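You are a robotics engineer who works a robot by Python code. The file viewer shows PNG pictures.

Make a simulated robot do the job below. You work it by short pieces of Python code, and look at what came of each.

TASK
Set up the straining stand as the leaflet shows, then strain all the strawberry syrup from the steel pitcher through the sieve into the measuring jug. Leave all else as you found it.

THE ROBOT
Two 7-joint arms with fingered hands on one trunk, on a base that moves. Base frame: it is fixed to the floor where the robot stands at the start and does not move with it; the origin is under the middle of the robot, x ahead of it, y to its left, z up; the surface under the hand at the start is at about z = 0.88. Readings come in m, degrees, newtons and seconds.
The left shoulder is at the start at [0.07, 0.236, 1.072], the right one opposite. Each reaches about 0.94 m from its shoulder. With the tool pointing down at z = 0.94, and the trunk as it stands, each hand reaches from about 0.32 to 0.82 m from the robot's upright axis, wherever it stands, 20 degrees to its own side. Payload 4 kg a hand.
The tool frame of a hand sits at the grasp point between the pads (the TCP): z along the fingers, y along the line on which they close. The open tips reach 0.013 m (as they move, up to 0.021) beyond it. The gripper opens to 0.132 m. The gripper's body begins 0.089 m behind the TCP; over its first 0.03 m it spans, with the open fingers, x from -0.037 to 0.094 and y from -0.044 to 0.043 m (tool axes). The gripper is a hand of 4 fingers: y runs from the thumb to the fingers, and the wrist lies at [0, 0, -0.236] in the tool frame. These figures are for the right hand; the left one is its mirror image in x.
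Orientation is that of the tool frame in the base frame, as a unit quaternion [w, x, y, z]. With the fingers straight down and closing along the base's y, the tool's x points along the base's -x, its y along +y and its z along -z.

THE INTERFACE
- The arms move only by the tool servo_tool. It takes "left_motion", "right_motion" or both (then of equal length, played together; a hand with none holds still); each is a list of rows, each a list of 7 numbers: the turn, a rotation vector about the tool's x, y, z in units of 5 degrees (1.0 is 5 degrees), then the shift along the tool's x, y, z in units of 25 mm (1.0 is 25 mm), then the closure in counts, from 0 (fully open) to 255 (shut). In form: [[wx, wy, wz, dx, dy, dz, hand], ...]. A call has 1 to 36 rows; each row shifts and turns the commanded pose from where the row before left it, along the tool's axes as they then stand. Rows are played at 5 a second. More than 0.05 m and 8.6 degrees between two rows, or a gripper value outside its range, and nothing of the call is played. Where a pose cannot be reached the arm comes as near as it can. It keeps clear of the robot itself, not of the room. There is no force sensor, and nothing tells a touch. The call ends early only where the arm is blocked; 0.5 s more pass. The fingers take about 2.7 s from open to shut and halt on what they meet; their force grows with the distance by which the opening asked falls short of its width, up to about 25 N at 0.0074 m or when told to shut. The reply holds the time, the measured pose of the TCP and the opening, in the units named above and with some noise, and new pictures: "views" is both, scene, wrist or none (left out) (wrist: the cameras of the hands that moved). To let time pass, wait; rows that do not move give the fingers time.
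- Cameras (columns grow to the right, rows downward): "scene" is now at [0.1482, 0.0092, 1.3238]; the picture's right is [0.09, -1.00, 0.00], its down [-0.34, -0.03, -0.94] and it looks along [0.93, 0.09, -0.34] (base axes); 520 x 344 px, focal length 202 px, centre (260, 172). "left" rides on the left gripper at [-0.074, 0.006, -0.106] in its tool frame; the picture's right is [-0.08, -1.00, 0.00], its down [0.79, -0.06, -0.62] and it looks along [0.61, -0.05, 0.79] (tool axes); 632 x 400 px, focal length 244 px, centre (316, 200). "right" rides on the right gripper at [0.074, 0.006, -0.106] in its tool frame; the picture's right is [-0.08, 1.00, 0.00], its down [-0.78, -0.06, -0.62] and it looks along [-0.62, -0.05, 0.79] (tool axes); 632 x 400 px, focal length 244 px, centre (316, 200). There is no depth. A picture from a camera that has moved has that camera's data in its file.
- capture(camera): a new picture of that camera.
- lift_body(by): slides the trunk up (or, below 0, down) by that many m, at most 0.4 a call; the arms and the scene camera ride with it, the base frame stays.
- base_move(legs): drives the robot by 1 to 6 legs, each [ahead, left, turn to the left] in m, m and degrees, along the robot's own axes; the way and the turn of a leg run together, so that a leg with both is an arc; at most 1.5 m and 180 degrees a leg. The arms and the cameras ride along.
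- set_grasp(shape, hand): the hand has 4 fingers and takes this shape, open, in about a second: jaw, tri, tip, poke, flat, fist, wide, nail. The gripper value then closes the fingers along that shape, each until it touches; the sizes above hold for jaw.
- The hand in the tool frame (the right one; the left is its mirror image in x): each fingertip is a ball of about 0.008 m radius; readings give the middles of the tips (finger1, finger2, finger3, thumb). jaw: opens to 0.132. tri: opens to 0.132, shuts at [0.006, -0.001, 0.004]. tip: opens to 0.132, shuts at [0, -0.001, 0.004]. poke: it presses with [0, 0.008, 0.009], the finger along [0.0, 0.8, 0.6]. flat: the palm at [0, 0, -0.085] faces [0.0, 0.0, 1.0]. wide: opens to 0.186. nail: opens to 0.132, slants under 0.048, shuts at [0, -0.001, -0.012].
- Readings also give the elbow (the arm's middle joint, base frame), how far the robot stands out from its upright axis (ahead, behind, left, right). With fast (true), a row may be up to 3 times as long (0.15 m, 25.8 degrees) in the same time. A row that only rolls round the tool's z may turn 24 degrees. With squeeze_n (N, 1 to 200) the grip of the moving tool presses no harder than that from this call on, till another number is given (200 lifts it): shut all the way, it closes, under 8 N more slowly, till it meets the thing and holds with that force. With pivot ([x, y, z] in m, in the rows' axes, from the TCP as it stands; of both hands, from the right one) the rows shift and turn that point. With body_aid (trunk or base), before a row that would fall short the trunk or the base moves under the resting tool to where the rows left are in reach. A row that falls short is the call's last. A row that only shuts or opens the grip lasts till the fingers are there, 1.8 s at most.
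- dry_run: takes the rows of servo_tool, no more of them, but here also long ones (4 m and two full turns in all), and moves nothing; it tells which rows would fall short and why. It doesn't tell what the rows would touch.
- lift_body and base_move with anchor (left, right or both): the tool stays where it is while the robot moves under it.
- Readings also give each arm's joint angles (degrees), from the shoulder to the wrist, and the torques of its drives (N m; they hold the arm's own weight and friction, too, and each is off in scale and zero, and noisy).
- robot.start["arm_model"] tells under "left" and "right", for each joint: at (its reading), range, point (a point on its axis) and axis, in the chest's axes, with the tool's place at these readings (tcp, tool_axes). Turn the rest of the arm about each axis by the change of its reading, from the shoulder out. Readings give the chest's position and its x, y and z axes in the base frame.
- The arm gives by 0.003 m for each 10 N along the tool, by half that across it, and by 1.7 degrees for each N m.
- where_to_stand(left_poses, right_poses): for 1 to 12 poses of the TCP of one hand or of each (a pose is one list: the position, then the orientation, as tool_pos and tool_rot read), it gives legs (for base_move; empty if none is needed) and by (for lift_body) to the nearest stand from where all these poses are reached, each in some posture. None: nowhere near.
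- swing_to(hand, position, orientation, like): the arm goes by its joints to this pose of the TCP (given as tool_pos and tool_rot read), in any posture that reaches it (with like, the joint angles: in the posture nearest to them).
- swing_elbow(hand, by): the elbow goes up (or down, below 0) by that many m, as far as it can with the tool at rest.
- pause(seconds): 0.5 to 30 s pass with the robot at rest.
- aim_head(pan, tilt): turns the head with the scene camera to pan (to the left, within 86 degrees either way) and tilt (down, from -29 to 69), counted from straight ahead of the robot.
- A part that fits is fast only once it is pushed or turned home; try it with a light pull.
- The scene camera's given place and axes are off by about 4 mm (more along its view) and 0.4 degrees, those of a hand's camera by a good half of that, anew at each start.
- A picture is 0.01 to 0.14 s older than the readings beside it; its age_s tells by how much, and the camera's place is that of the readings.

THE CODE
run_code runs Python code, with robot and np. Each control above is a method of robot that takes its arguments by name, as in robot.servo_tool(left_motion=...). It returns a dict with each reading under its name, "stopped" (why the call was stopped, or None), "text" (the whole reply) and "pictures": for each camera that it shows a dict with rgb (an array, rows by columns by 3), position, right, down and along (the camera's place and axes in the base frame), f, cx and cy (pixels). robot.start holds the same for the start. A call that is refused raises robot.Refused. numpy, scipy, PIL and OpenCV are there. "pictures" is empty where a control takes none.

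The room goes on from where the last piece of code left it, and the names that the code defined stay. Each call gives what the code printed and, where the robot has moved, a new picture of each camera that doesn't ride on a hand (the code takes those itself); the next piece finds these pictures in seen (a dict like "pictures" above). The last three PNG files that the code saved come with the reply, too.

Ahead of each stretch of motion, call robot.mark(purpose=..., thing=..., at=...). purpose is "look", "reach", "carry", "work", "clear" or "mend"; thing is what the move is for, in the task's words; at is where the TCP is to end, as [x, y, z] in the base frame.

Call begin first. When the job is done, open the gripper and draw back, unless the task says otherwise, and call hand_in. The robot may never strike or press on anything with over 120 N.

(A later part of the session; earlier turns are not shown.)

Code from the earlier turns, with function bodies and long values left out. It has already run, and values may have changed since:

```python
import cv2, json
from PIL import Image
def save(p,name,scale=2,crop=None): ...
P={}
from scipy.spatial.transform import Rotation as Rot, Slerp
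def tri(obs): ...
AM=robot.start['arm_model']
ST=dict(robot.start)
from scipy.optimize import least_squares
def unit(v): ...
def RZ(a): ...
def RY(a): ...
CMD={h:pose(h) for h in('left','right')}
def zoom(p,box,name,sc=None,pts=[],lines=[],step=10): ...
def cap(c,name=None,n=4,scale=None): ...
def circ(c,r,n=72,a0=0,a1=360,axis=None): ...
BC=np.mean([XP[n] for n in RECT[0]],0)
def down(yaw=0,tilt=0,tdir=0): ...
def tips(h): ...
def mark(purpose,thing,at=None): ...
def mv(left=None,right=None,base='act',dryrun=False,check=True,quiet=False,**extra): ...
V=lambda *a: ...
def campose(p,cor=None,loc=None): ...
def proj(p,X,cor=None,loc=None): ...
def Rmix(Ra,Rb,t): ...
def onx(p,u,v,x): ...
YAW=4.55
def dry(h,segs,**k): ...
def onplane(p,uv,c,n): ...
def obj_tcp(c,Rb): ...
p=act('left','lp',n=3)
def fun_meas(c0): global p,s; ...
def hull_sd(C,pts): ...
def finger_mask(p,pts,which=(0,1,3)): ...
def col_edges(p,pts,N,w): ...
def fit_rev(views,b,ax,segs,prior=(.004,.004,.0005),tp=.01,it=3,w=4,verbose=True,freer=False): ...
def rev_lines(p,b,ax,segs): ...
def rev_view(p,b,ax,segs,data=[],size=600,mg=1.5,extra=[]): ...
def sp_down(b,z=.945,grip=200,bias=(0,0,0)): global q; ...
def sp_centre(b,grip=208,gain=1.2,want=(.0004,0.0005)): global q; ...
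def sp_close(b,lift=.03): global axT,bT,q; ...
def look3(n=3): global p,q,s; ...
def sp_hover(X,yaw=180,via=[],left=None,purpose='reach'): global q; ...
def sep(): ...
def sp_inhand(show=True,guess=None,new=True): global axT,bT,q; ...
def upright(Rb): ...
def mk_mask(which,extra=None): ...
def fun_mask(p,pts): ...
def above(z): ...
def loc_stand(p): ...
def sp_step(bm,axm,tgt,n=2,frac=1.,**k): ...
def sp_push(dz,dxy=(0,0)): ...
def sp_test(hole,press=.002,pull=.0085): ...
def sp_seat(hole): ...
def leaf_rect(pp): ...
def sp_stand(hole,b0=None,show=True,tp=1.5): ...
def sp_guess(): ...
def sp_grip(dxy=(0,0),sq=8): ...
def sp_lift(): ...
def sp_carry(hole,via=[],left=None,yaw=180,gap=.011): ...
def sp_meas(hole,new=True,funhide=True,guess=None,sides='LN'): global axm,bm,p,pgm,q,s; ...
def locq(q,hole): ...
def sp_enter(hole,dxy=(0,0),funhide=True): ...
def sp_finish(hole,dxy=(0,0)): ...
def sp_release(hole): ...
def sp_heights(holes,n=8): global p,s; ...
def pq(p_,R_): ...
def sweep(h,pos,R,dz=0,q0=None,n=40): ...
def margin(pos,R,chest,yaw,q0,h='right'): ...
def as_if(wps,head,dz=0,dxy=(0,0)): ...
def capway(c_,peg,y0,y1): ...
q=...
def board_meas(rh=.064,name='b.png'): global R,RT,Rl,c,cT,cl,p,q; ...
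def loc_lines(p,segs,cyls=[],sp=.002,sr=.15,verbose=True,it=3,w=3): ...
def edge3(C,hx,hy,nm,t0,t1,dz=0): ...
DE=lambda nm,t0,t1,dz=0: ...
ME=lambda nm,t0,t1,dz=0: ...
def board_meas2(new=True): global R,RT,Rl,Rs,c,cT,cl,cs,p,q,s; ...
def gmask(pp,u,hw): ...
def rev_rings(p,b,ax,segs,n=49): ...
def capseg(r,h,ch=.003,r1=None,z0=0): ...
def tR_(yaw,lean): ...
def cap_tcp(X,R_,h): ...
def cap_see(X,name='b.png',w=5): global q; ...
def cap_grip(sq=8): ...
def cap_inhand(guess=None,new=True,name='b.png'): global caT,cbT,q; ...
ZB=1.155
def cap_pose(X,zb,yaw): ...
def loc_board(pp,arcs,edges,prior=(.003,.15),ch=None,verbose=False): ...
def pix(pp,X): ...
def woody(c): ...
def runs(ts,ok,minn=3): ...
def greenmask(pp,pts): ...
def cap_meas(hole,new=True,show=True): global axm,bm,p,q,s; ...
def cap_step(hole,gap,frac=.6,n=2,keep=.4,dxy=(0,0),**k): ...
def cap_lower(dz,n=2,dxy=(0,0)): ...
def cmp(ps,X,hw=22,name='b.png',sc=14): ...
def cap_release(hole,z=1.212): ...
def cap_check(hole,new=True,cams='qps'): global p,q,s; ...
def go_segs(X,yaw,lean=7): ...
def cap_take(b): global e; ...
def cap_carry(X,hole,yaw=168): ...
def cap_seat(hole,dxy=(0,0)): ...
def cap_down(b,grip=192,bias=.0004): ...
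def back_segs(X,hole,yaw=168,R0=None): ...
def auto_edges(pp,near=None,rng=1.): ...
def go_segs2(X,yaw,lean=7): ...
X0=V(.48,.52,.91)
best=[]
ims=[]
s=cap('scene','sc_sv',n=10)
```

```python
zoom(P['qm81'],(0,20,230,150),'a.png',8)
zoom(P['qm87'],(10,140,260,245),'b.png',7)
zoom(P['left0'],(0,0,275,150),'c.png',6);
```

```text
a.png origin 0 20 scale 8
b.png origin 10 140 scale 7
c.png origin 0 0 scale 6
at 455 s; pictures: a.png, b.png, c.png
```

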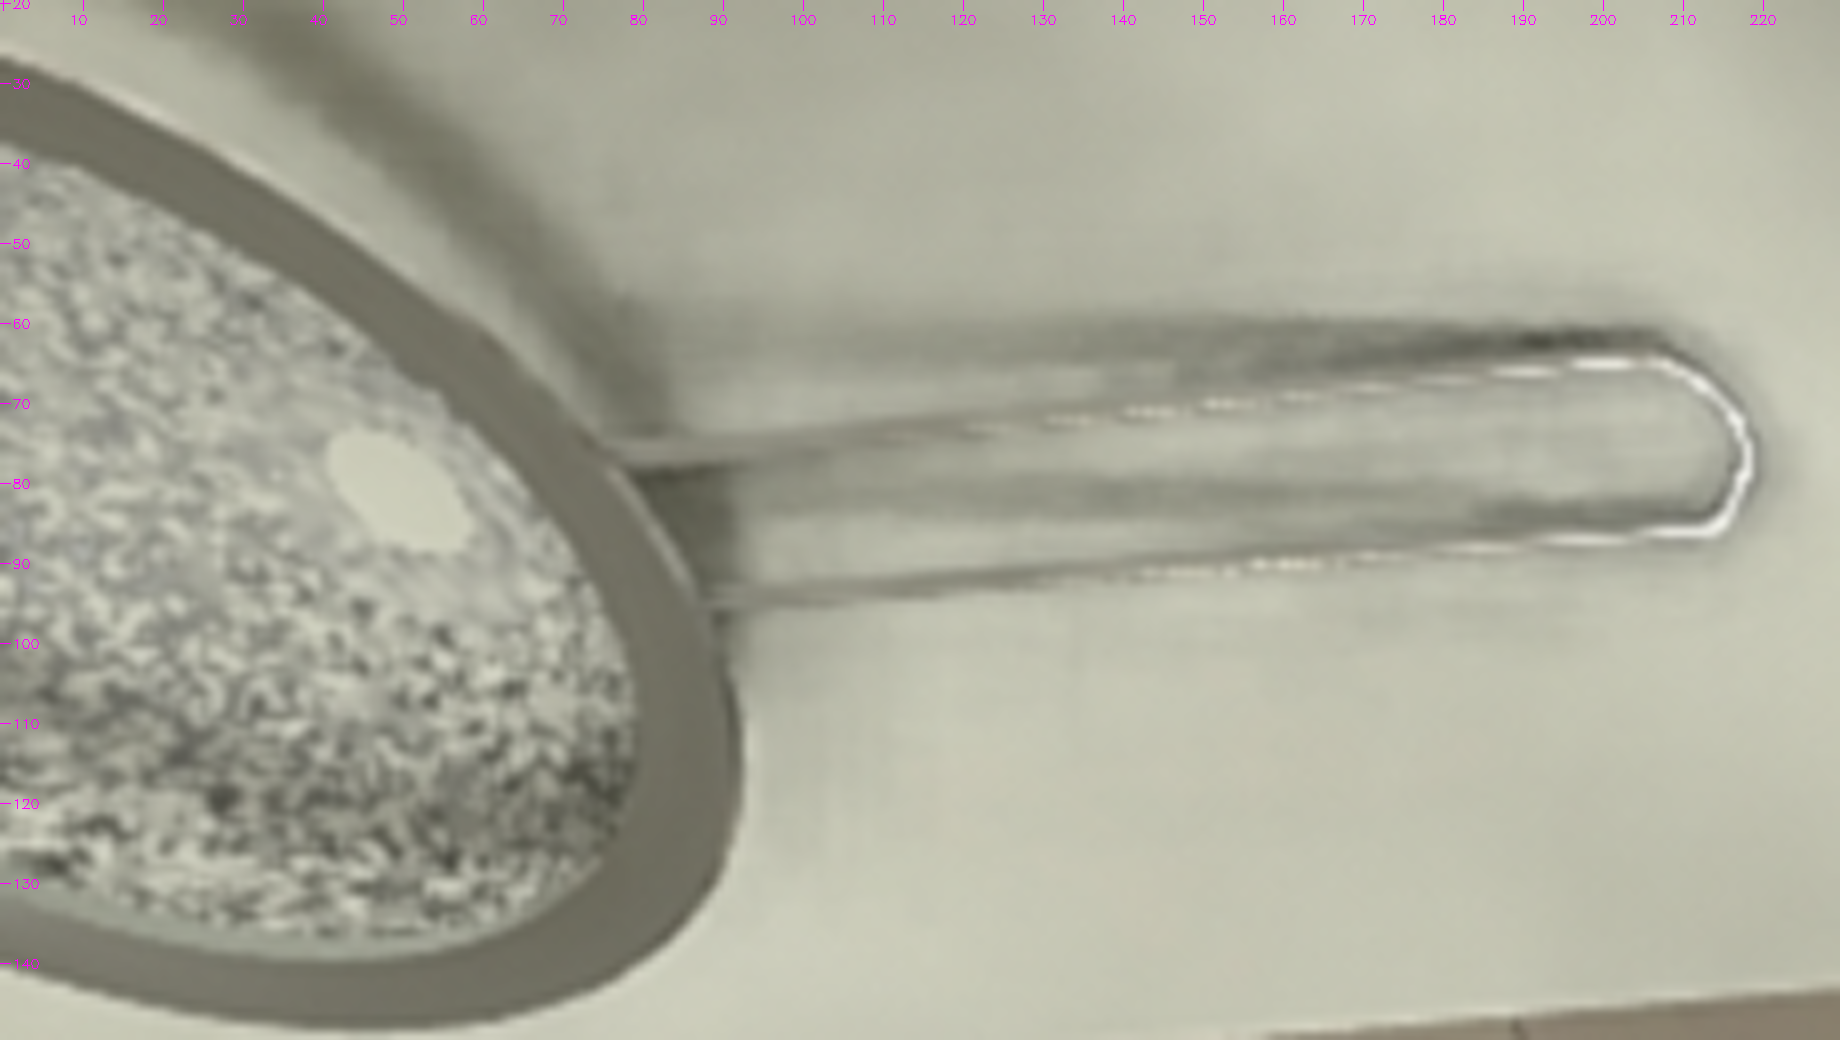

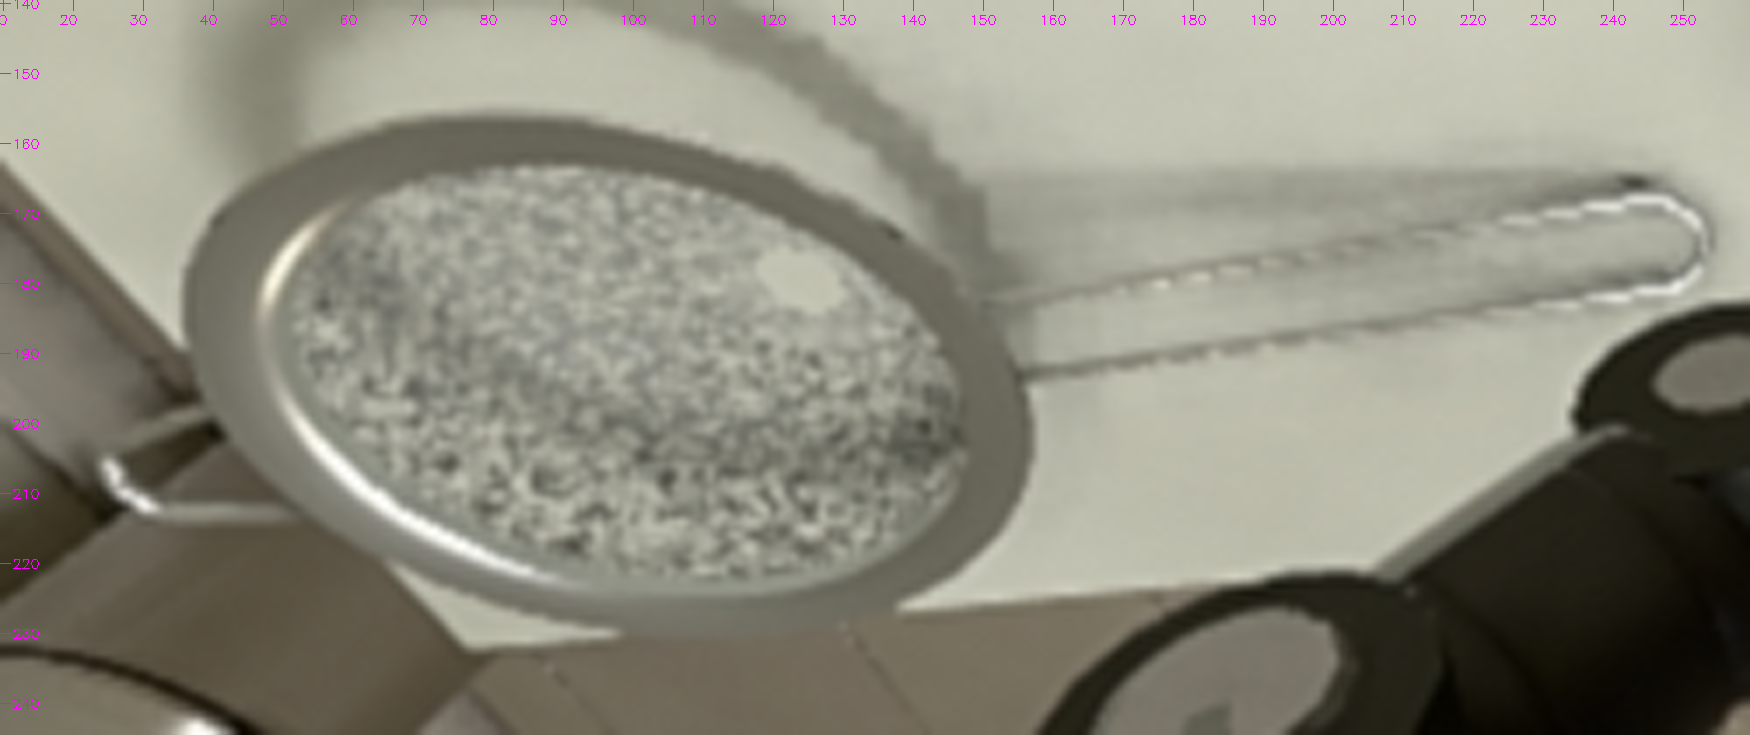

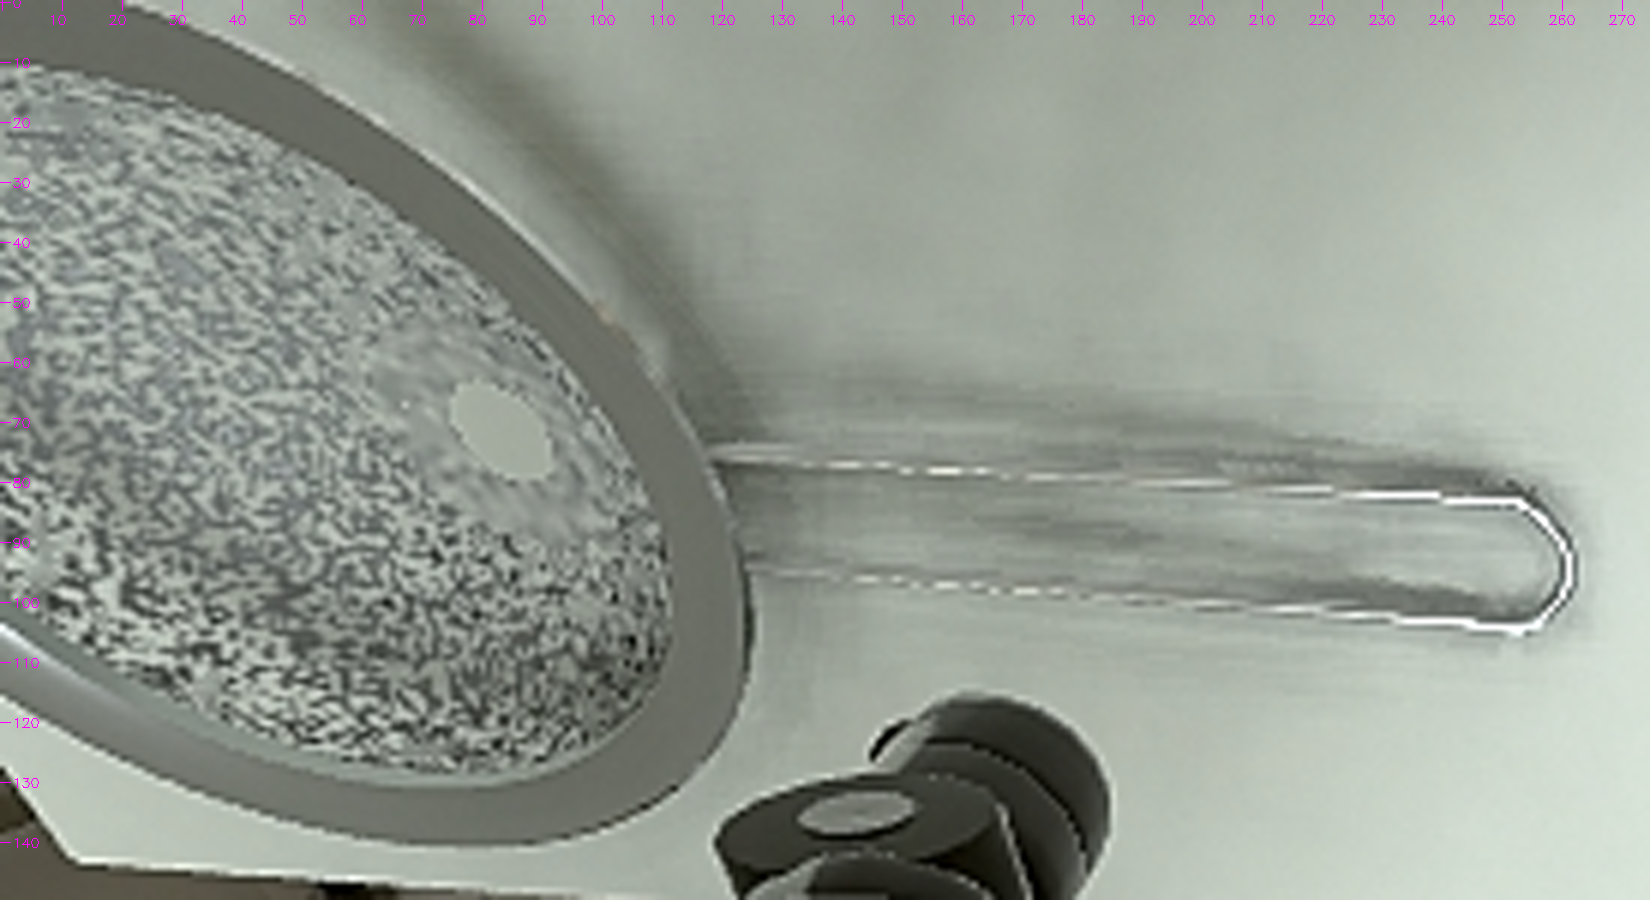

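```python
A,B,C_,S=P['qm81'],P['qm87'],P['left0'],P['sc_sv']
S['loc']=np.zeros(6)
def T(*o):
    X,r=tri(list(o)); return X.round(4),[x.tolist() for x in r]
print('bottom',T((A,49.5,81),(B,124,179.5),(C_,83,71.5),(S,74.7,295.8)))
print('handle end',T((A,218,77),(B,253.5,175),(C_,261,95),(S,159,274)))
print('far wire root',T((A,76,76.3),(B,150,182.5),(C_,118,75.3),(S,94.5,281)))
print('near wire root',T((A,87,94.7),(B,155.5,193.5),(C_,124,93.5),(S,92.5,288.8)))
print('far wire end',T((A,205,64.5),(B,245,167.8),(C_,252,82.8),(S,154,269.7)))
print('near wire end',T((A,212,85.7),(B,247,180.8),(C_,253,104.5),(S,154,279.2)))
print('hook',T((B,27,210),(S,9,301)))
# rim: hand-picked outline points
OUT={'A':[(0,27),(20,36),(40,47.5),(60,61),(75,75),(87,93),(92.3,115),(89,131),(75,143),(50,148),(20,145.5),(0,140.5)],
'B':[(36,184),(41,170),(60,158.5),(83,156),(110,161),(135,171.5),(150,183),(157,201),(153,215),(138,226.5),(110,230.3),(80,225.5),(55,214.5),(41,200)],
'C':[(21,0),(50,13),(80,32.5),(105,56),(120,80),(124.8,104),(120,124),(105,136),(80,140.5),(50,138),(20,128),(0,118)],
'S':[(76,262),(86,264),(93,273),(94,283),(90,294),(78,309),(60,321.5),(40,326.5),(27,323),(20,309),(23,297),(35,281),(55,267.3)]}
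INN={'A':[(10,40.5),(30,51.5),(50,66),(68,82.5),(77.5,100),(79,115),(74,128),(60,137),(40,139.5),(20,137.5)],
'C':[(10,11),(40,21.5),(70,40),(95,63.5),(108,85),(111.5,103),(106,119),(90,129),(70,130.5),(40,126)],
'B':[(65,166),(90,163.3),(115,167.5),(135,178),(146,193),(147.5,205),(138,218),(115,224),(90,222.5)]}
PP={'A':A,'B':B,'C':C_,'S':S}
def f(x):
    c=x[:3]; n=unit(V(x[3],x[4],1)); r=[]
    for D,rr in((OUT,x[5]),(INN,x[6])):
        for k,pts in D.items():
            for uv in pts: r.append((np.linalg.norm(onplane(PP[k],uv,c,n)-c)-rr)*1000)
    return np.array(r)
s_=least_squares(f,[.48,.57,.94,0,-.2,.08,.065],x_scale=1e-3,loss='soft_l1'); print(s_.x.round(4),np.sqrt(np.mean(s_.fun**2)))
```

```text
bottom (array([0.484 , 0.5575, 0.8798]), [[0.2, -0.2], [-0.1, 0.5], [-0.4, -0.6], [0.1, 0.1]])
handle end (array([0.4723, 0.3334, 0.8834]), [[0.3, -0.7], [-0.1, -0.0], [0.1, 0.7], [-0.2, 0.0]])
far wire root (array([0.4926, 0.4913, 0.914 ]), [[0.3, 0.0], [-0.2, 0.9], [-1.3, -1.7], [0.5, 0.2]])
near wire root (array([0.4721, 0.4913, 0.9155]), [[0.0, -0.4], [-0.1, 0.6], [-0.8, -0.7], [0.3, 0.2]])
far wire end (array([0.4883, 0.3447, 0.8857]), [[0.1, -0.3], [-0.6, 0.6], [-0.8, -0.3], [0.7, -0.1]])
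near wire end (array([0.4612, 0.346 , 0.8839]), [[-0.3, 0.2], [0.7, 0.3], [-0.8, -0.8], [0.1, 0.0]])
hook (array([0.4884, 0.6597, 0.9512]), [[0.6, -0.1], [-0.3, -0.1]])
[ 0.4845  0.5627  0.931  -0.0589 -0.2229  0.0737  0.0608] 1.2884450952090158
at 455 s; pictures: none, as the robot has not moved
```

```python
X0=V(.8417,-.06,.95); best=[]
for k,pp in P.items():
    if not isinstance(pp,dict) or 'rgb' not in pp or 'cam' not in pp: continue
    o,M=campose(pp); d=(X0-o)@M[:,2]
    if d<=0.02: continue
    u=proj(pp,X0); H,W=pp['rgb'].shape[:2]
    if 25<u[0]<W-25 and 25<u[1]<H-25: best.append((pp['f']/d,k,u,o))
best.sort(key=lambda x:-x[0]); ims=[]
for sc_,k,u,o in best[:20]:
    print(k,round(sc_),u.round(),o.round(3)); hw=sc_*.11
    im=cv2.resize(zoom(P[k],(u[0]-hw,u[1]-hw,u[0]+hw,u[1]+hw),None,4,step=20),(380,380)); cv2.putText(im,k,(20,50),0,1,(255,0,0),2)
    ims.append(im)
while len(ims)<20: ims.append(np.zeros((380,380,3),np.uint8))
Image.fromarray(np.vstack([np.hstack(ims[i*5:i*5+5]) for i in range(4)])).save('a.png')
```

```text
right16 1142 [192. 124.] [ 0.728 -0.131  1.16 ]
right5 996 [381. 344.] [ 0.586 -0.157  1.053]
right15 993 [213. 110.] [ 0.732 -0.132  1.2  ]
right3 974 [383. 339.] [ 0.585 -0.161  1.059]
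rqa 910 [589. 228.] [0.663 0.19  1.213]
left3 847 [230. 206.] [0.714 0.183 1.084]
funpre 807 [359. 317.] [ 0.725 -0.342  1.1  ]
rightg 774 [243. 252.] [ 0.731 -0.3    1.158]
right14 760 [200. 148.] [ 0.68  -0.193  1.245]
right11 758 [201. 149.] [ 0.68  -0.195  1.245]
right13 757 [200. 149.] [ 0.679 -0.195  1.245]
right12 757 [201. 150.] [ 0.679 -0.195  1.245]
left2 714 [239. 175.] [0.699 0.205 1.148]
rightp 705 [247. 225.] [ 0.728 -0.294  1.202]
right2 627 [378. 269.] [ 0.508 -0.137  1.188]
right21 625 [ 95. 308.] [ 0.344 -0.127  1.187]
right1 611 [407. 276.] [ 0.487 -0.183  1.188]
right0 610 [406. 275.] [ 0.487 -0.183  1.189]
left5 511 [329. 246.] [0.463 0.202 1.11 ]
left4 501 [330. 238.] [0.462 0.202 1.128]
at 455 s; pictures: a.png
```

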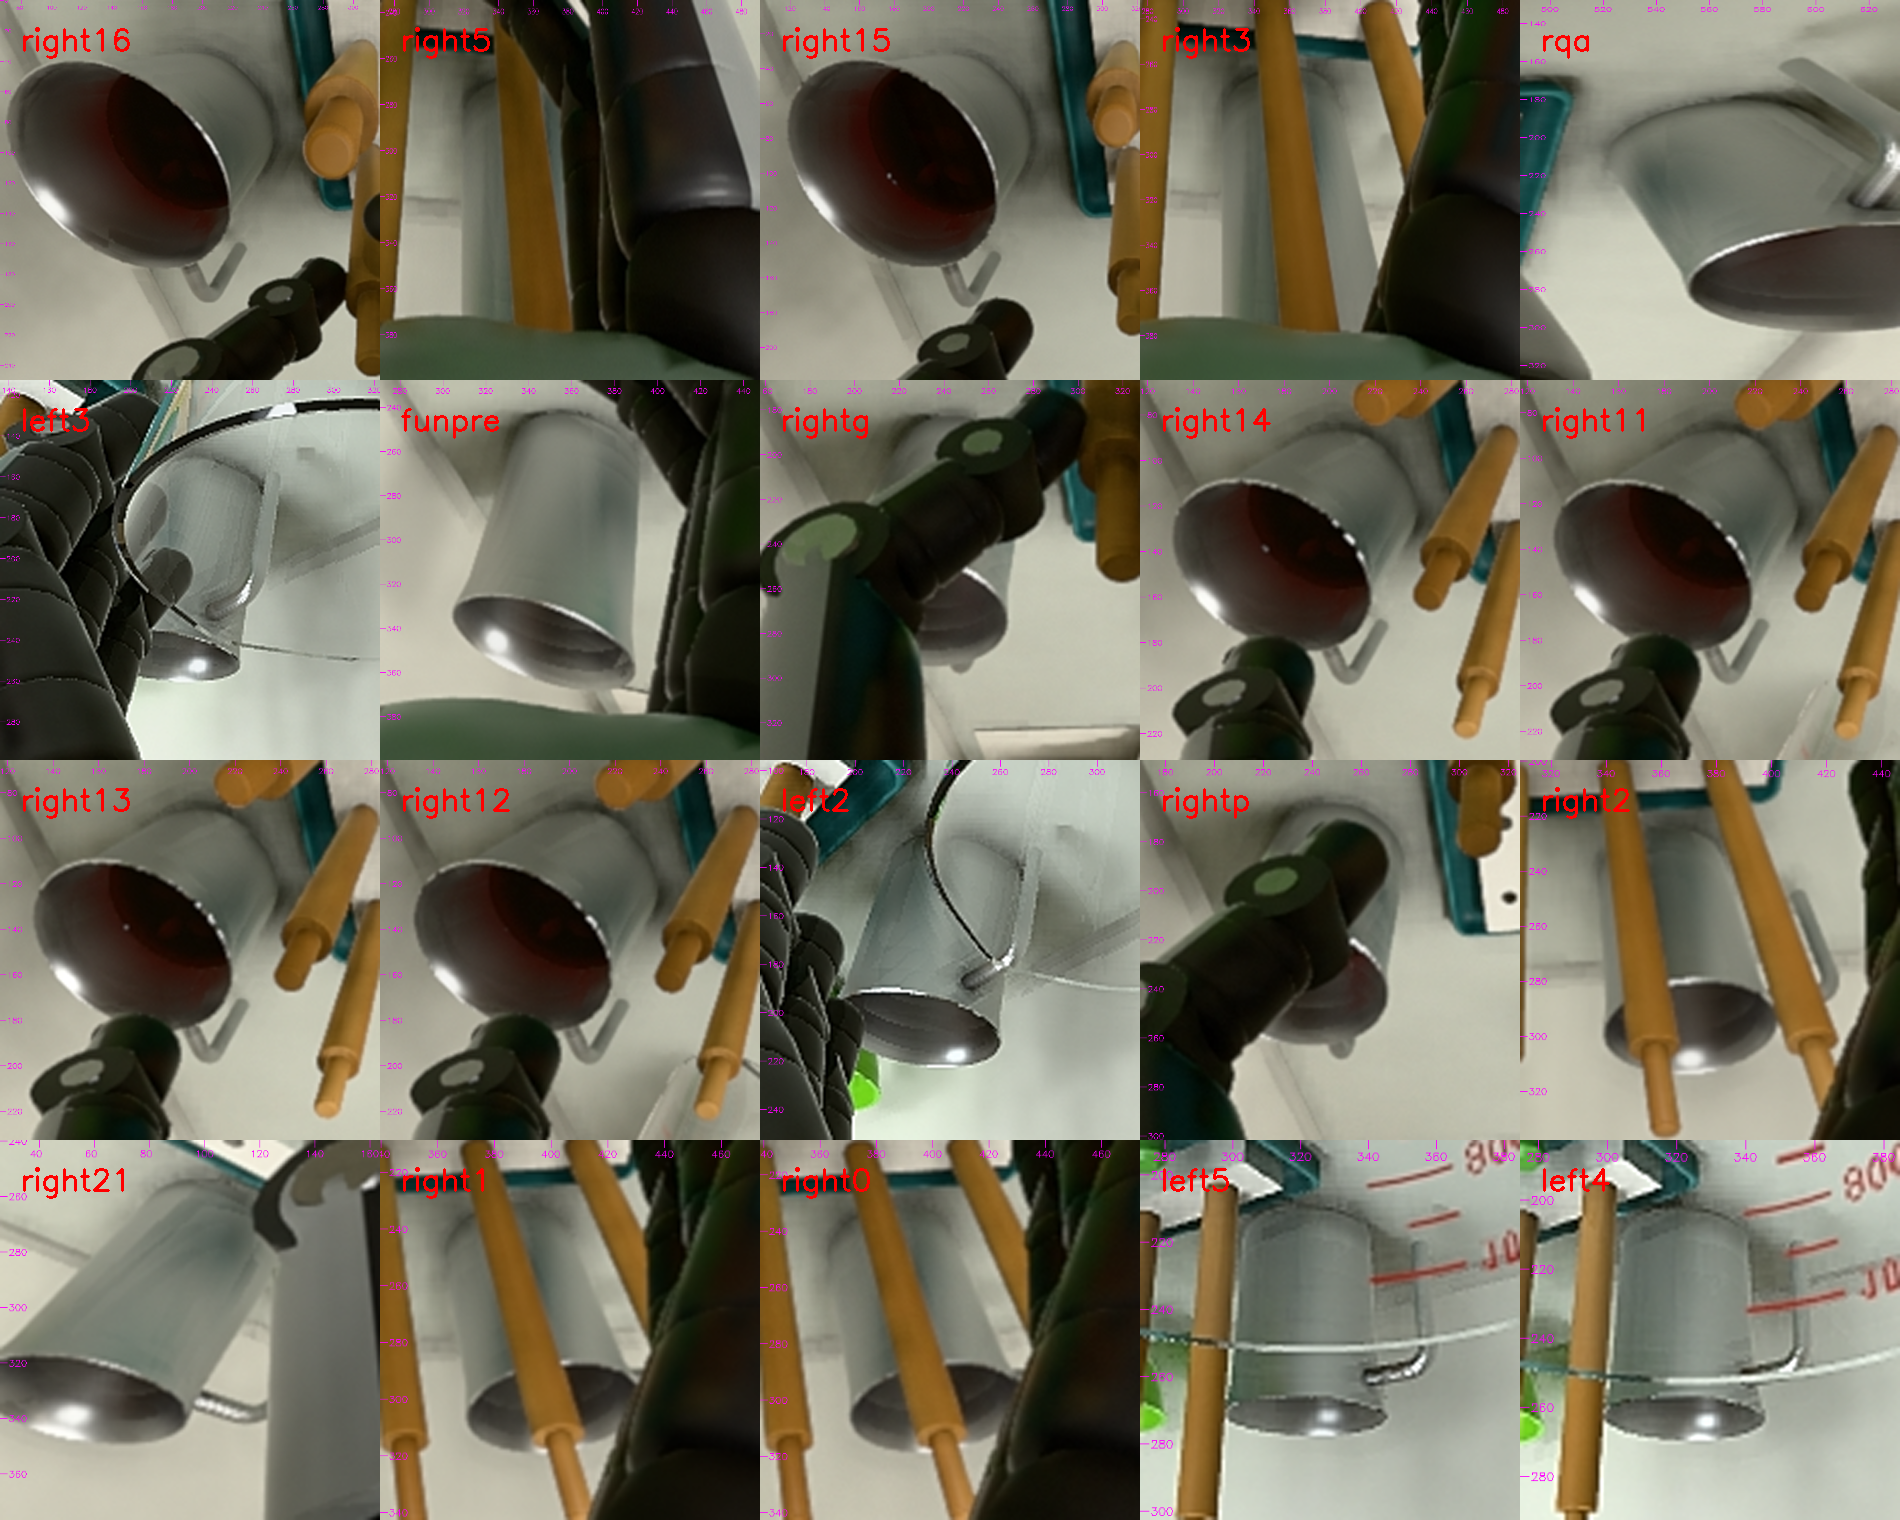

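```python
PC=V(.8417,-.083,.884)
def pit_lines(pp,PC=PC,rb=.0415,lev=None):
    L=rev_lines(pp,PC,V(0,0,1),[('P',[(0,rb),(.10,rb)])])+[proj(pp,circ(PC+[0,0,.114],.0446,73))]
    if lev: L+=[proj(pp,circ(PC+[0,0,lev],rb-.001,73))]
    return L
ims=[]
for k in('funpre','left5','right16','right14','left2','right21'):
    pp=P[k]; u=proj(pp,PC+[0,.015,.065]); d=(PC+[0,0,.06]-campose(pp)[0])@campose(pp)[1][:,2]; hw=pp['f']/d*.10
    ims.append(cv2.resize(zoom(pp,(u[0]-hw,u[1]-hw,u[0]+hw,u[1]+hw),None,int(650/2/hw)+1,lines=pit_lines(pp,lev=.05),step=20),(650,650)))
Image.fromarray(np.vstack([np.hstack(ims[:3]),np.hstack(ims[3:])])).save('a.png')
```

```text
at 455 s; pictures: a.png
```

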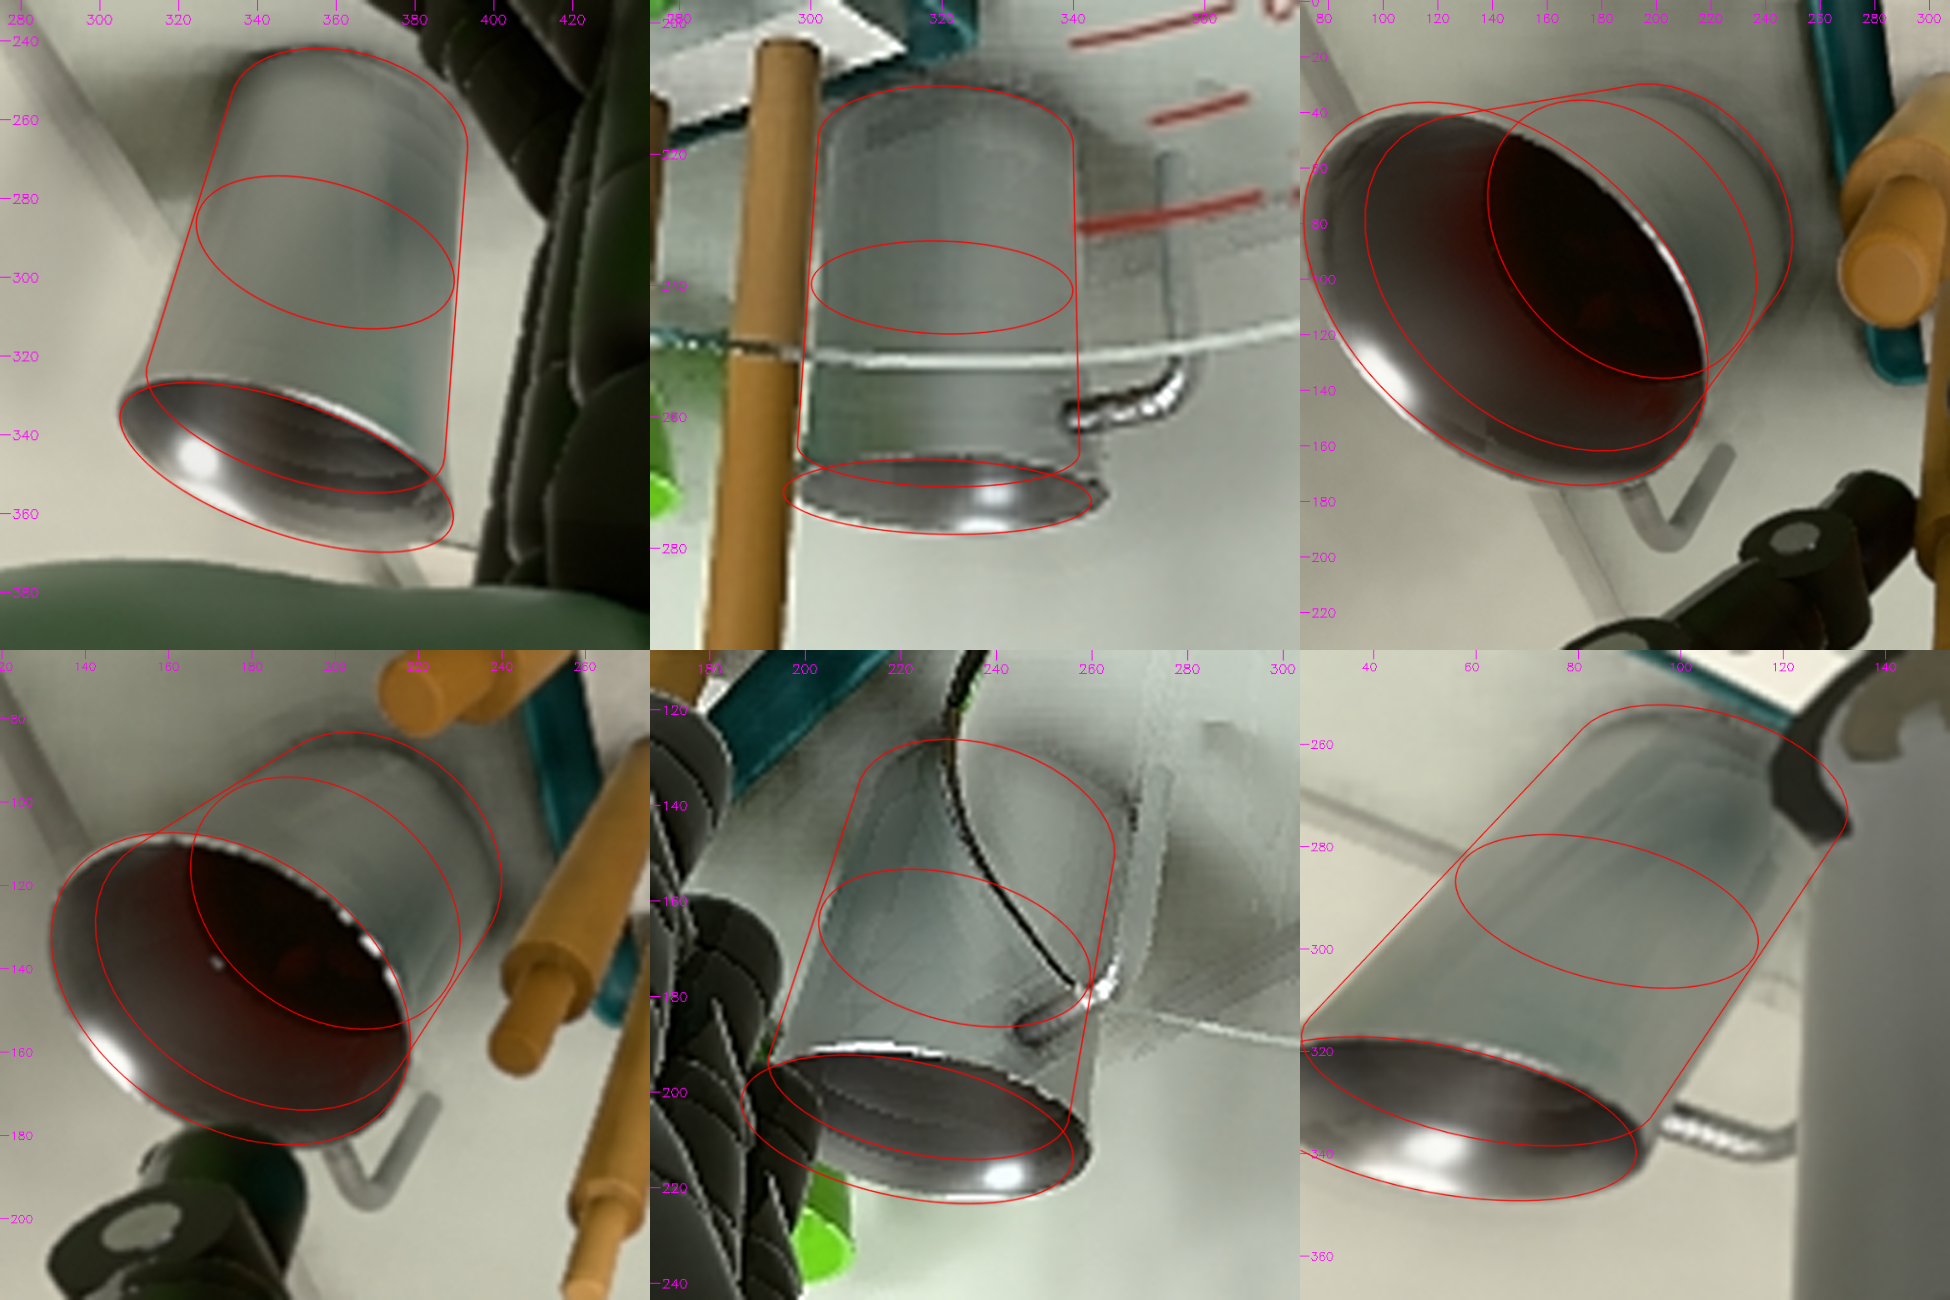

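```python
print('corner',T((P['right16'],205,194),(P['left5'],355.5,256.5),(P['left2'],263,179),(P['right14'],208,195)))
print('end',T((P['right16'],225.5,163),(P['left5'],354.5,220.5),(P['left2'],273,134),(P['right14'],224,171.5)))
def side(psi,alpha=0,tilt=0):
    """right hand in the handshake pose: z toward heading psi, dipped by alpha, then tipped toward the thumb about the level axis"""
    a=V(np.cos(np.radians(psi)),np.sin(np.radians(psi)),0); y=V(np.sin(np.radians(psi)),-np.cos(np.radians(psi)),0)
    z=a*np.cos(np.radians(alpha))-V(0,0,1)*np.sin(np.radians(alpha)); R_=np.c_[np.cross(y,z),y,z]
    return Rot.from_rotvec(-a*np.radians(tilt)).as_matrix()@R_
print(side(45,10,90))
CHEST=np.array(ST['chest position']); HB=ST['robot x, y, heading'][2]; print(CHEST,HB,AM['right']['range'])
for psi in(30,45,60):
    print('grasp psi',psi); sweep('right',V(.845,-.078,.95),side(psi,15),n=30)
```

```text
corner (array([ 0.8414, -0.0039,  0.979 ]), [[-1.7, 1.0], [-0.3, -0.2], [-1.0, -1.5], [-0.6, 0.4]])
end (array([0.8418, 0.0007, 0.9097]), [[0.5, -0.6], [1.1, -0.2], [-1.4, 0.2], [-0.7, 0.1]])
[[-0.5736  0.      0.8192]
 [ 0.8192 -0.      0.5736]
 [ 0.      1.      0.    ]]
[0.0638 0.1223 1.3157] 10.6 [[-66.0, 170.0], [-23.0, 147.0], [-147.0, 147.0], [2.0, 144.0], [-84.0, 84.0], [-115.0, 115.0], [-172.0, 172.0]]
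grasp psi 30
    [ 13.  30.  -1.  81. -30.  -6. 119.] [ 0.3  -0.25  1.03]
    [ 14.  39. -14.  82. -19.  -2. 129.] [ 0.31 -0.29  1.06]
    [  83.   51. -141.   79.   40.  -11. -172.] [ 0.44 -0.31  1.26]
    [ 38.  58. -66.  82.  11.   0. 158.] [ 0.36 -0.35  1.16]
    [  61.   59. -103.   81.   25.   -4.  172.] [ 0.4  -0.34  1.21]
    [ 47. -16.  88.  73. -66. -61.  51.] [0.41 0.01 1.08]
    [ 79. -14. 119.  79.  39. -79. -71.] [0.49 0.02 1.24]
    [ 34. -10.  65.  73. -65. -45.  69.] [ 0.37 -0.03  1.04]
    [  85.   -3.  131.   74.   62.  -69. -104.] [ 0.51 -0.04  1.27]
    [ 22.   1.  41.  76. -57. -28.  86.] [ 0.33 -0.1   1.  ]
    [  90.    8.  147.   73.   66.  -55. -122.] [ 0.52 -0.1   1.29]
    [ 16.  12.  24.  78. -48. -17.  99.] [ 0.31 -0.16  1.  ]
    [ 14.  19.  15.  79. -42. -12. 106.] [ 0.3  -0.19  1.01]
grasp psi 45
    [ 23.  36.  -6.  65. -45.  11. 115.] [ 0.35 -0.27  1.07]
    [ 25.  44. -22.  68. -32.  17. 127.] [ 0.35 -0.3   1.1 ]
    [  77.   52. -133.   66.   40.   13. -172.] [ 0.44 -0.31  1.24]
    [ 35.  54. -51.  71.  -9.  22. 146.] [ 0.36 -0.33  1.14]
    [  61.   58. -101.   70.   21.   20.  172.] [ 0.4  -0.34  1.21]
    [ 65. -12. 107.  69. -23. -92.  -7.] [0.47 0.   1.16]
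    [ 68.  -7.  98.  63.  52. -90. -71.] [ 0.49 -0.03  1.18]
    [ 69.  -5.  99.  61.  58. -88. -78.] [ 0.49 -0.04  1.19]
    [ 42.   3.  72.  51. -79. -54.  66.] [ 0.42 -0.1   1.07]
    [  75.    4.  113.   52.   77.  -74. -104.] [ 0.51 -0.09  1.21]
    [ 29.  16.  34.  56. -70. -19.  88.] [ 0.37 -0.17  1.04]
    [  83.   18.  147.   52.   78.  -41. -126.] [ 0.51 -0.16  1.25]
    [ 24.  28.  10.  61. -57.   0. 103.] [ 0.36 -0.23  1.05]
grasp psi 60
    [  54.   29. -122.    2.   69.   47. -136.] [ 0.44 -0.2   1.12]
    [ 53.  35. -26.  19. -69.  30.  89.] [ 0.46 -0.23  1.16]
    [ 49.  37. -28.  29. -64.  32.  97.] [ 0.44 -0.25  1.15]
    [ 47.  39. -32.  35. -58.  35. 103.] [ 0.43 -0.26  1.15]
    [ 46.  42. -39.  41. -49.  39. 113.] [ 0.42 -0.27  1.15]
    [ 47.  47. -54.  48. -32.  44. 129.] [ 0.41 -0.29  1.16]
    [  66.   47. -117.   46.   39.   42. -172.] [ 0.44 -0.29  1.2 ]
    [ 56.  51. -83.  53.   2.  47. 157.] [ 0.42 -0.31  1.18]
    [ 61.  -1.  99.  51. -19. -98.  -9.] [ 0.48 -0.07  1.15]
    [ 63.   1.  89.  48.  31. -97. -51.] [ 0.48 -0.08  1.16]
    [ 65.   8.  90.  36.  56. -92. -74.] [ 0.49 -0.12  1.18]
    [ 53.  13.  93.  26. -66. -82.  37.] [ 0.45 -0.15  1.12]
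    [ 68.  14.  98.  26.  66. -82. -86.] [ 0.49 -0.15  1.19]
    [ 69.  18. 106.  20.  69. -74. -91.] [ 0.49 -0.18  1.19]
    [ 65.  28. 129.   2.  69. -51. -93.] [ 0.46 -0.23  1.18]
at 455 s; pictures: none, as the robot has not moved
```

```python
SVC=V(BC[0],BC[1],1.157)
HG=.064; DEEP=.012; RRIM=.0446; HP=.114
def pour_tcp(psi,alpha,tilt,lip):
    R0=side(psi,alpha,0); R_=side(psi,alpha,tilt); Q=R_@R0.T
    a=V(np.cos(np.radians(psi)),np.sin(np.radians(psi)),0); d=V(-a[1],a[0],0)
    lip0=-a*DEEP+V(0,0,HP-HG)+d*RRIM
    return np.array(lip)-Q@lip0,R_
def lipz(t): return float(np.interp(t,[0,30,58,75,90,125],[1.305,1.285,1.232,1.212,1.205,1.205]))
def lippos(psi,t):
    d=V(-np.sin(np.radians(psi)),np.cos(np.radians(psi)),0); x=SVC-d*float(np.interp(t,[0,58,90,125],[.04,.02,.018,.008])); x[2]=lipz(t); return x
for back,dz in((0,0),(.1,0),(0,.1),(0,-.1)):
  ch=CHEST+V(-back*np.cos(np.radians(HB)),-back*np.sin(np.radians(HB)),dz)
  for psi in(30,45,60,75,90):
    q0=np.array([35,50,-40,100,-20,20,130.]); out=[]
    for t in(0,30,60,90,125):
        tp,R_=pour_tcp(psi,12,t,lippos(psi,t)); m,q0=margin(tp,R_,ch,HB,q0); out.append((round(m),q0.round(0).astype(int).tolist()))
    print(back,dz,psi,[o[0] for o in out],out[0][1],out[-1][1])
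```

```text
0 0 30 [-31, -19, -8, -8, -7] [-22, 139, 6, 151, 24, -53, 203] [-60, 146, 52, 151, -23, -103, 110]
0 0 45 [-11, 0, -3, -4, -6] [25, 37, 5, 142, -71, -30, 183] [-3, 2, -3, 150, -30, -45, -7]
0 0 60 [2, 11, 7, 4, -1] [28, 36, 5, 130, -71, -13, 170] [9, -1, 17, 145, -69, -28, 21]
0 0 75 [12, 20, 18, 14, 8] [36, 38, -3, 117, -70, 4, 160] [14, 12, 15, 136, -69, -9, 27]
0 0 90 [15, 34, 28, 23, 17] [54, 51, -34, 106, -53, 27, 157] [34, 66, -38, 127, -9, 17, 40]
0.1 0 30 [2, 11, 9, 10, 11] [31, 18, 2, 131, -74, -56, 170] [49, 37, -75, 133, 69, -52, -30]
0.1 0 45 [9, 20, 16, 14, 11] [33, 24, 3, 121, -71, -34, 163] [10, -8, 3, 133, -38, -43, -12]
0.1 0 60 [15, 26, 26, 22, 16] [40, 33, -6, 109, -66, -12, 157] [22, 39, -19, 128, -21, -21, 23]
0.1 0 75 [15, 40, 37, 32, 25] [57, 48, -36, 97, -49, 15, 157] [45, 59, -48, 119, -6, 3, 38]
0.1 0 90 [26, 40, 50, 44, 36] [70, 42, -50, 79, -54, 35, 146] [56, 58, -59, 108, -7, 25, 42]
0 0.1 30 [-3, -4, -1, 1, 2] [27, 68, -58, 147, 23, -50, 140] [14, 33, -70, 142, 69, -25, -47]
0 0.1 45 [5, 3, 4, 4, 2] [6, 61, -18, 139, -18, -27, 157] [-20, -8, 1, 142, -32, -24, -25]
0 0.1 60 [15, 12, 12, 11, 7] [14, 57, -15, 129, -32, -7, 157] [-8, -8, 18, 137, -63, -17, -5]
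0 0.1 75 [16, 23, 21, 18, 13] [34, 61, -36, 117, -30, 13, 156] [25, 67, -55, 131, 12, 4, 23]
0 0.1 90 [24, 36, 32, 29, 23] [46, 54, -43, 104, -43, 28, 148] [31, 65, -52, 121, 0, 23, 28]
0 -0.1 30 [-70, -54, -55, -78, -78] [-4, 132, 27, 149, -23, -35, 242] [-27, 195, 45, 154, -115, -51, 250]
0 -0.1 45 [-34, -11, -2, -5, -8] [55, 52, -11, 139, -73, -23, 206] [83, 66, -76, 152, -2, -61, 55]
0 -0.1 60 [-14, 11, 7, 3, -3] [49, 43, -3, 128, -73, -8, 186] [32, 22, 7, 147, -69, -34, 54]
0 -0.1 75 [-1, 16, 18, 14, 6] [53, 41, -8, 115, -73, 7, 173] [32, 22, 11, 138, -69, -12, 48]
0 -0.1 90 [10, 21, 30, 24, 16] [62, 42, -21, 101, -70, 24, 162] [37, 54, -16, 128, -32, 13, 51]
at 455 s; pictures: none, as the robot has not moved
```

```python
SC0=V(.4845,.5627,.931); hd=unit(V(.4735,.333,.8835)-SC0); n0=unit(np.cross(hd,np.cross([0,0,1],hd))); 
def sv_frame(hd,n): return np.c_[hd,np.cross(n,hd),n]     # x along the handle, z up
SR0=sv_frame(hd,n0); print(SR0)
RG=.143
# tool in the sieve's frame: x along the handle (away from the bowl), z down
RTS=np.c_[V(1,0,0),V(0,-1,0),V(0,0,-1)]; pTS=V(RG,0,.004-.0015)
def sv_tool(c,Rs): return c+Rs@pTS,Rs@RTS
tg,Rg=sv_tool(SC0,SR0); print(tg,Rg)
SR1=RZ(90+YAW); SC1=V(BC[0],BC[1],ZB+.002)
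tp1,Rp1=sv_tool(SC1,SR1); print(tp1,Rp1)
def sv_way(h0=-92.7,h1=94.55):
    W=[]
    for fr,c in((0,V(.487,.56,1.03)),(.17,V(.49,.53,1.13)),(.4,V(.49,.46,1.20)),(.62,V(.50,.36,1.235)),(.82,V(.525,.24,1.24)),(1,V(BC[0],BC[1]+.005,1.235))):
        Rs=RZ(h0+(h1-h0)*fr)@RY(12*max(0,1-fr*2)); W.append(sv_tool(c,Rs))
    return W
W=sv_way()
for w in W: print(w[0].round(3))
print(dry('left',[([(tg+[0,0,.08],Rg),(tg,Rg)],dict(v=.1,w=20)),(W+[(tp1,Rp1)],dict(v=.06,w=8))]))
q0=np.array(ST['left_joint angles'])
for w in [(tg,Rg)]+W+[(tp1,Rp1)]:
    m,q0=margin(w[0],w[1],CHEST,HB,q0,'left'); print(round(m),q0.round(0))
```

```text
[[-0.0468  0.9989 -0.0097]
 [-0.9782 -0.0478 -0.2021]
 [-0.2023  0.      0.9793]]
[0.4778 0.4223 0.9045] [[-0.0468 -0.9989  0.0097]
 [-0.9782  0.0478  0.2021]
 [-0.2023  0.     -0.9793]]
[0.5393 0.2787 1.1595] [[-0.0793  0.9968  0.    ]
 [ 0.9968  0.0793  0.    ]
 [ 0.      0.     -1.    ]]
[0.48  0.42  1.003]
[0.559 0.406 1.113]
[0.626 0.416 1.197]
[0.631 0.417 1.238]
[0.595 0.365 1.242]
[0.539 0.284 1.238]
(34, 'every row is in reach')
18 [ 104.   28. -129.  112.  -66.   -5.  -24.]
15 [ 118.   29. -129.  118.  -69.    7.  -21.]
15 [ 129.   20. -132.   96.  -69.   33.   -4.]
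11 [ 132.   13. -136.   74.  -72.   49.   22.]
9 [ 135.   12. -138.   71.  -73.   53.   61.]
14 [ 140.   14. -133.   84.  -69.   51.  111.]
11 [ 140.   15. -119.   97.  -71.   46.  161.]
6 [ 128.   18. -114.  101.  -72.   33.  166.]
at 455 s; pictures: scene
```

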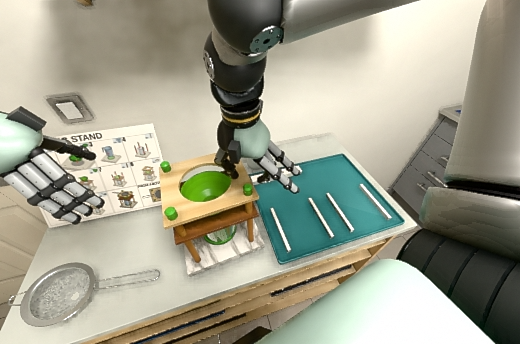

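```python
hovL=tg+n0*.045
mark('reach','sieve',hovL)
segL=[([(V(.50,.385,1.13),Rmix(CMD['left'][1],Rg,.5) if False else Slerp([0,1],Rot.from_matrix([CMD['left'][1],Rg]))(.45).as_matrix(),100),(tg+n0*.11,Rg,160),(hovL,Rg,165)],dict(v=.035,rad=.05))]
segR=[([(V(.505,-.04,1.225),tR_(135,7),120),(V(.58,-.16,1.21),down(103,12,50),0)],dict(v=.03,rad=.05))]
print(mv(left=segL,right=segR,base='cmd',dryrun=True))
```

```text
DRY 11 rows: every row is in reach
left fingertips at the last pose, as now bent (base frame): [[0.405, 0.44, 0.948], [0.404, 0.418, 0.944], [0.403, 0.395, 0.939], [0.554, 0.41, 0.946]]
right fingertips at the last pose, as now bent (base frame): [[0.487, -0.205, 1.2], [0.554, -0.165, 1.2], [0.475, -0.161, 1.207], [0.608, -0.153, 1.211]]
True
at 455 s; pictures: scene
```

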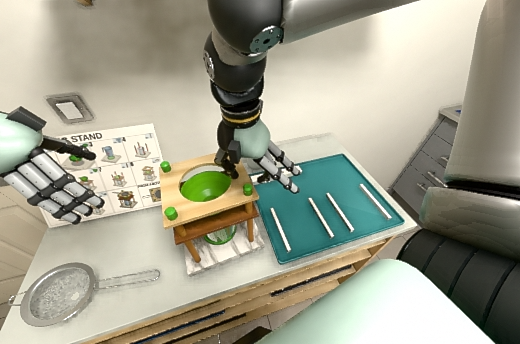

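```python
mv(left=segL,right=segR,base='cmd',squeeze_n=200); tips('left')
look3(); P['svh']=p
def sv_model(c,Rs):
    L=[c+circ(V(0,0,0),.0737,73)@Rs.T,c+circ(V(0,0,0),.0608,73)@Rs.T]
    L.append(c+np.array([[.073,.0103,0],[.2225,.0136,0],[.2345,0,0],[.2225,-.0136,0],[.073,-.0103,0]])@Rs.T)
    L.append(c+np.array([[-.072,.013,0],[-.099,.006,0],[-.099,-.006,0],[-.072,-.013,0]])@Rs.T)
    return L
zoom(p,(130,0,500,300),'a.png',4,lines=[proj(p,x) for x in sv_model(SC0,SR0)],step=20); save(q,'r.png',2)
```

```text
left 11 rows t=458.0 at [0.4779 0.4127 0.949 ] err [ 0.5 -0.5  0.4] mm [-0.1  -0.   -0.03] open 0.0478
   q [111.4, 27.5, -129.7, 116.1, -66.5, 0.8, -20.7] tq [17.87, -2.35, 6.74, -1.82, -0.43, -0.12, 0.2] elbow [0.3586, 0.5568, 1.4114]
right 11 rows t=458.0 at [ 0.58   -0.1597  1.2087] err [-0.   0.3 -1.3] mm [-0.01  0.01  0.07] open 0.1308
   q [158.6, 65.3, -136.8, 115.1, -84.0, 28.8, -49.0] tq [11.38, -8.48, 8.82, -5.56, 0.4, 0.04, 0.12] elbow [0.3114, -0.3836, 1.4606]
left jaw open 0.0478 [[-0.0226, 0.0315, 0.0054], [0.0001, 0.0303, 0.0054], [0.0234, 0.032, 0.0057], [-0.0002, -0.0332, 0.0021]]
a.png origin 130 0 scale 4
at 458 s; pictures: scene, a.png, r.png
```

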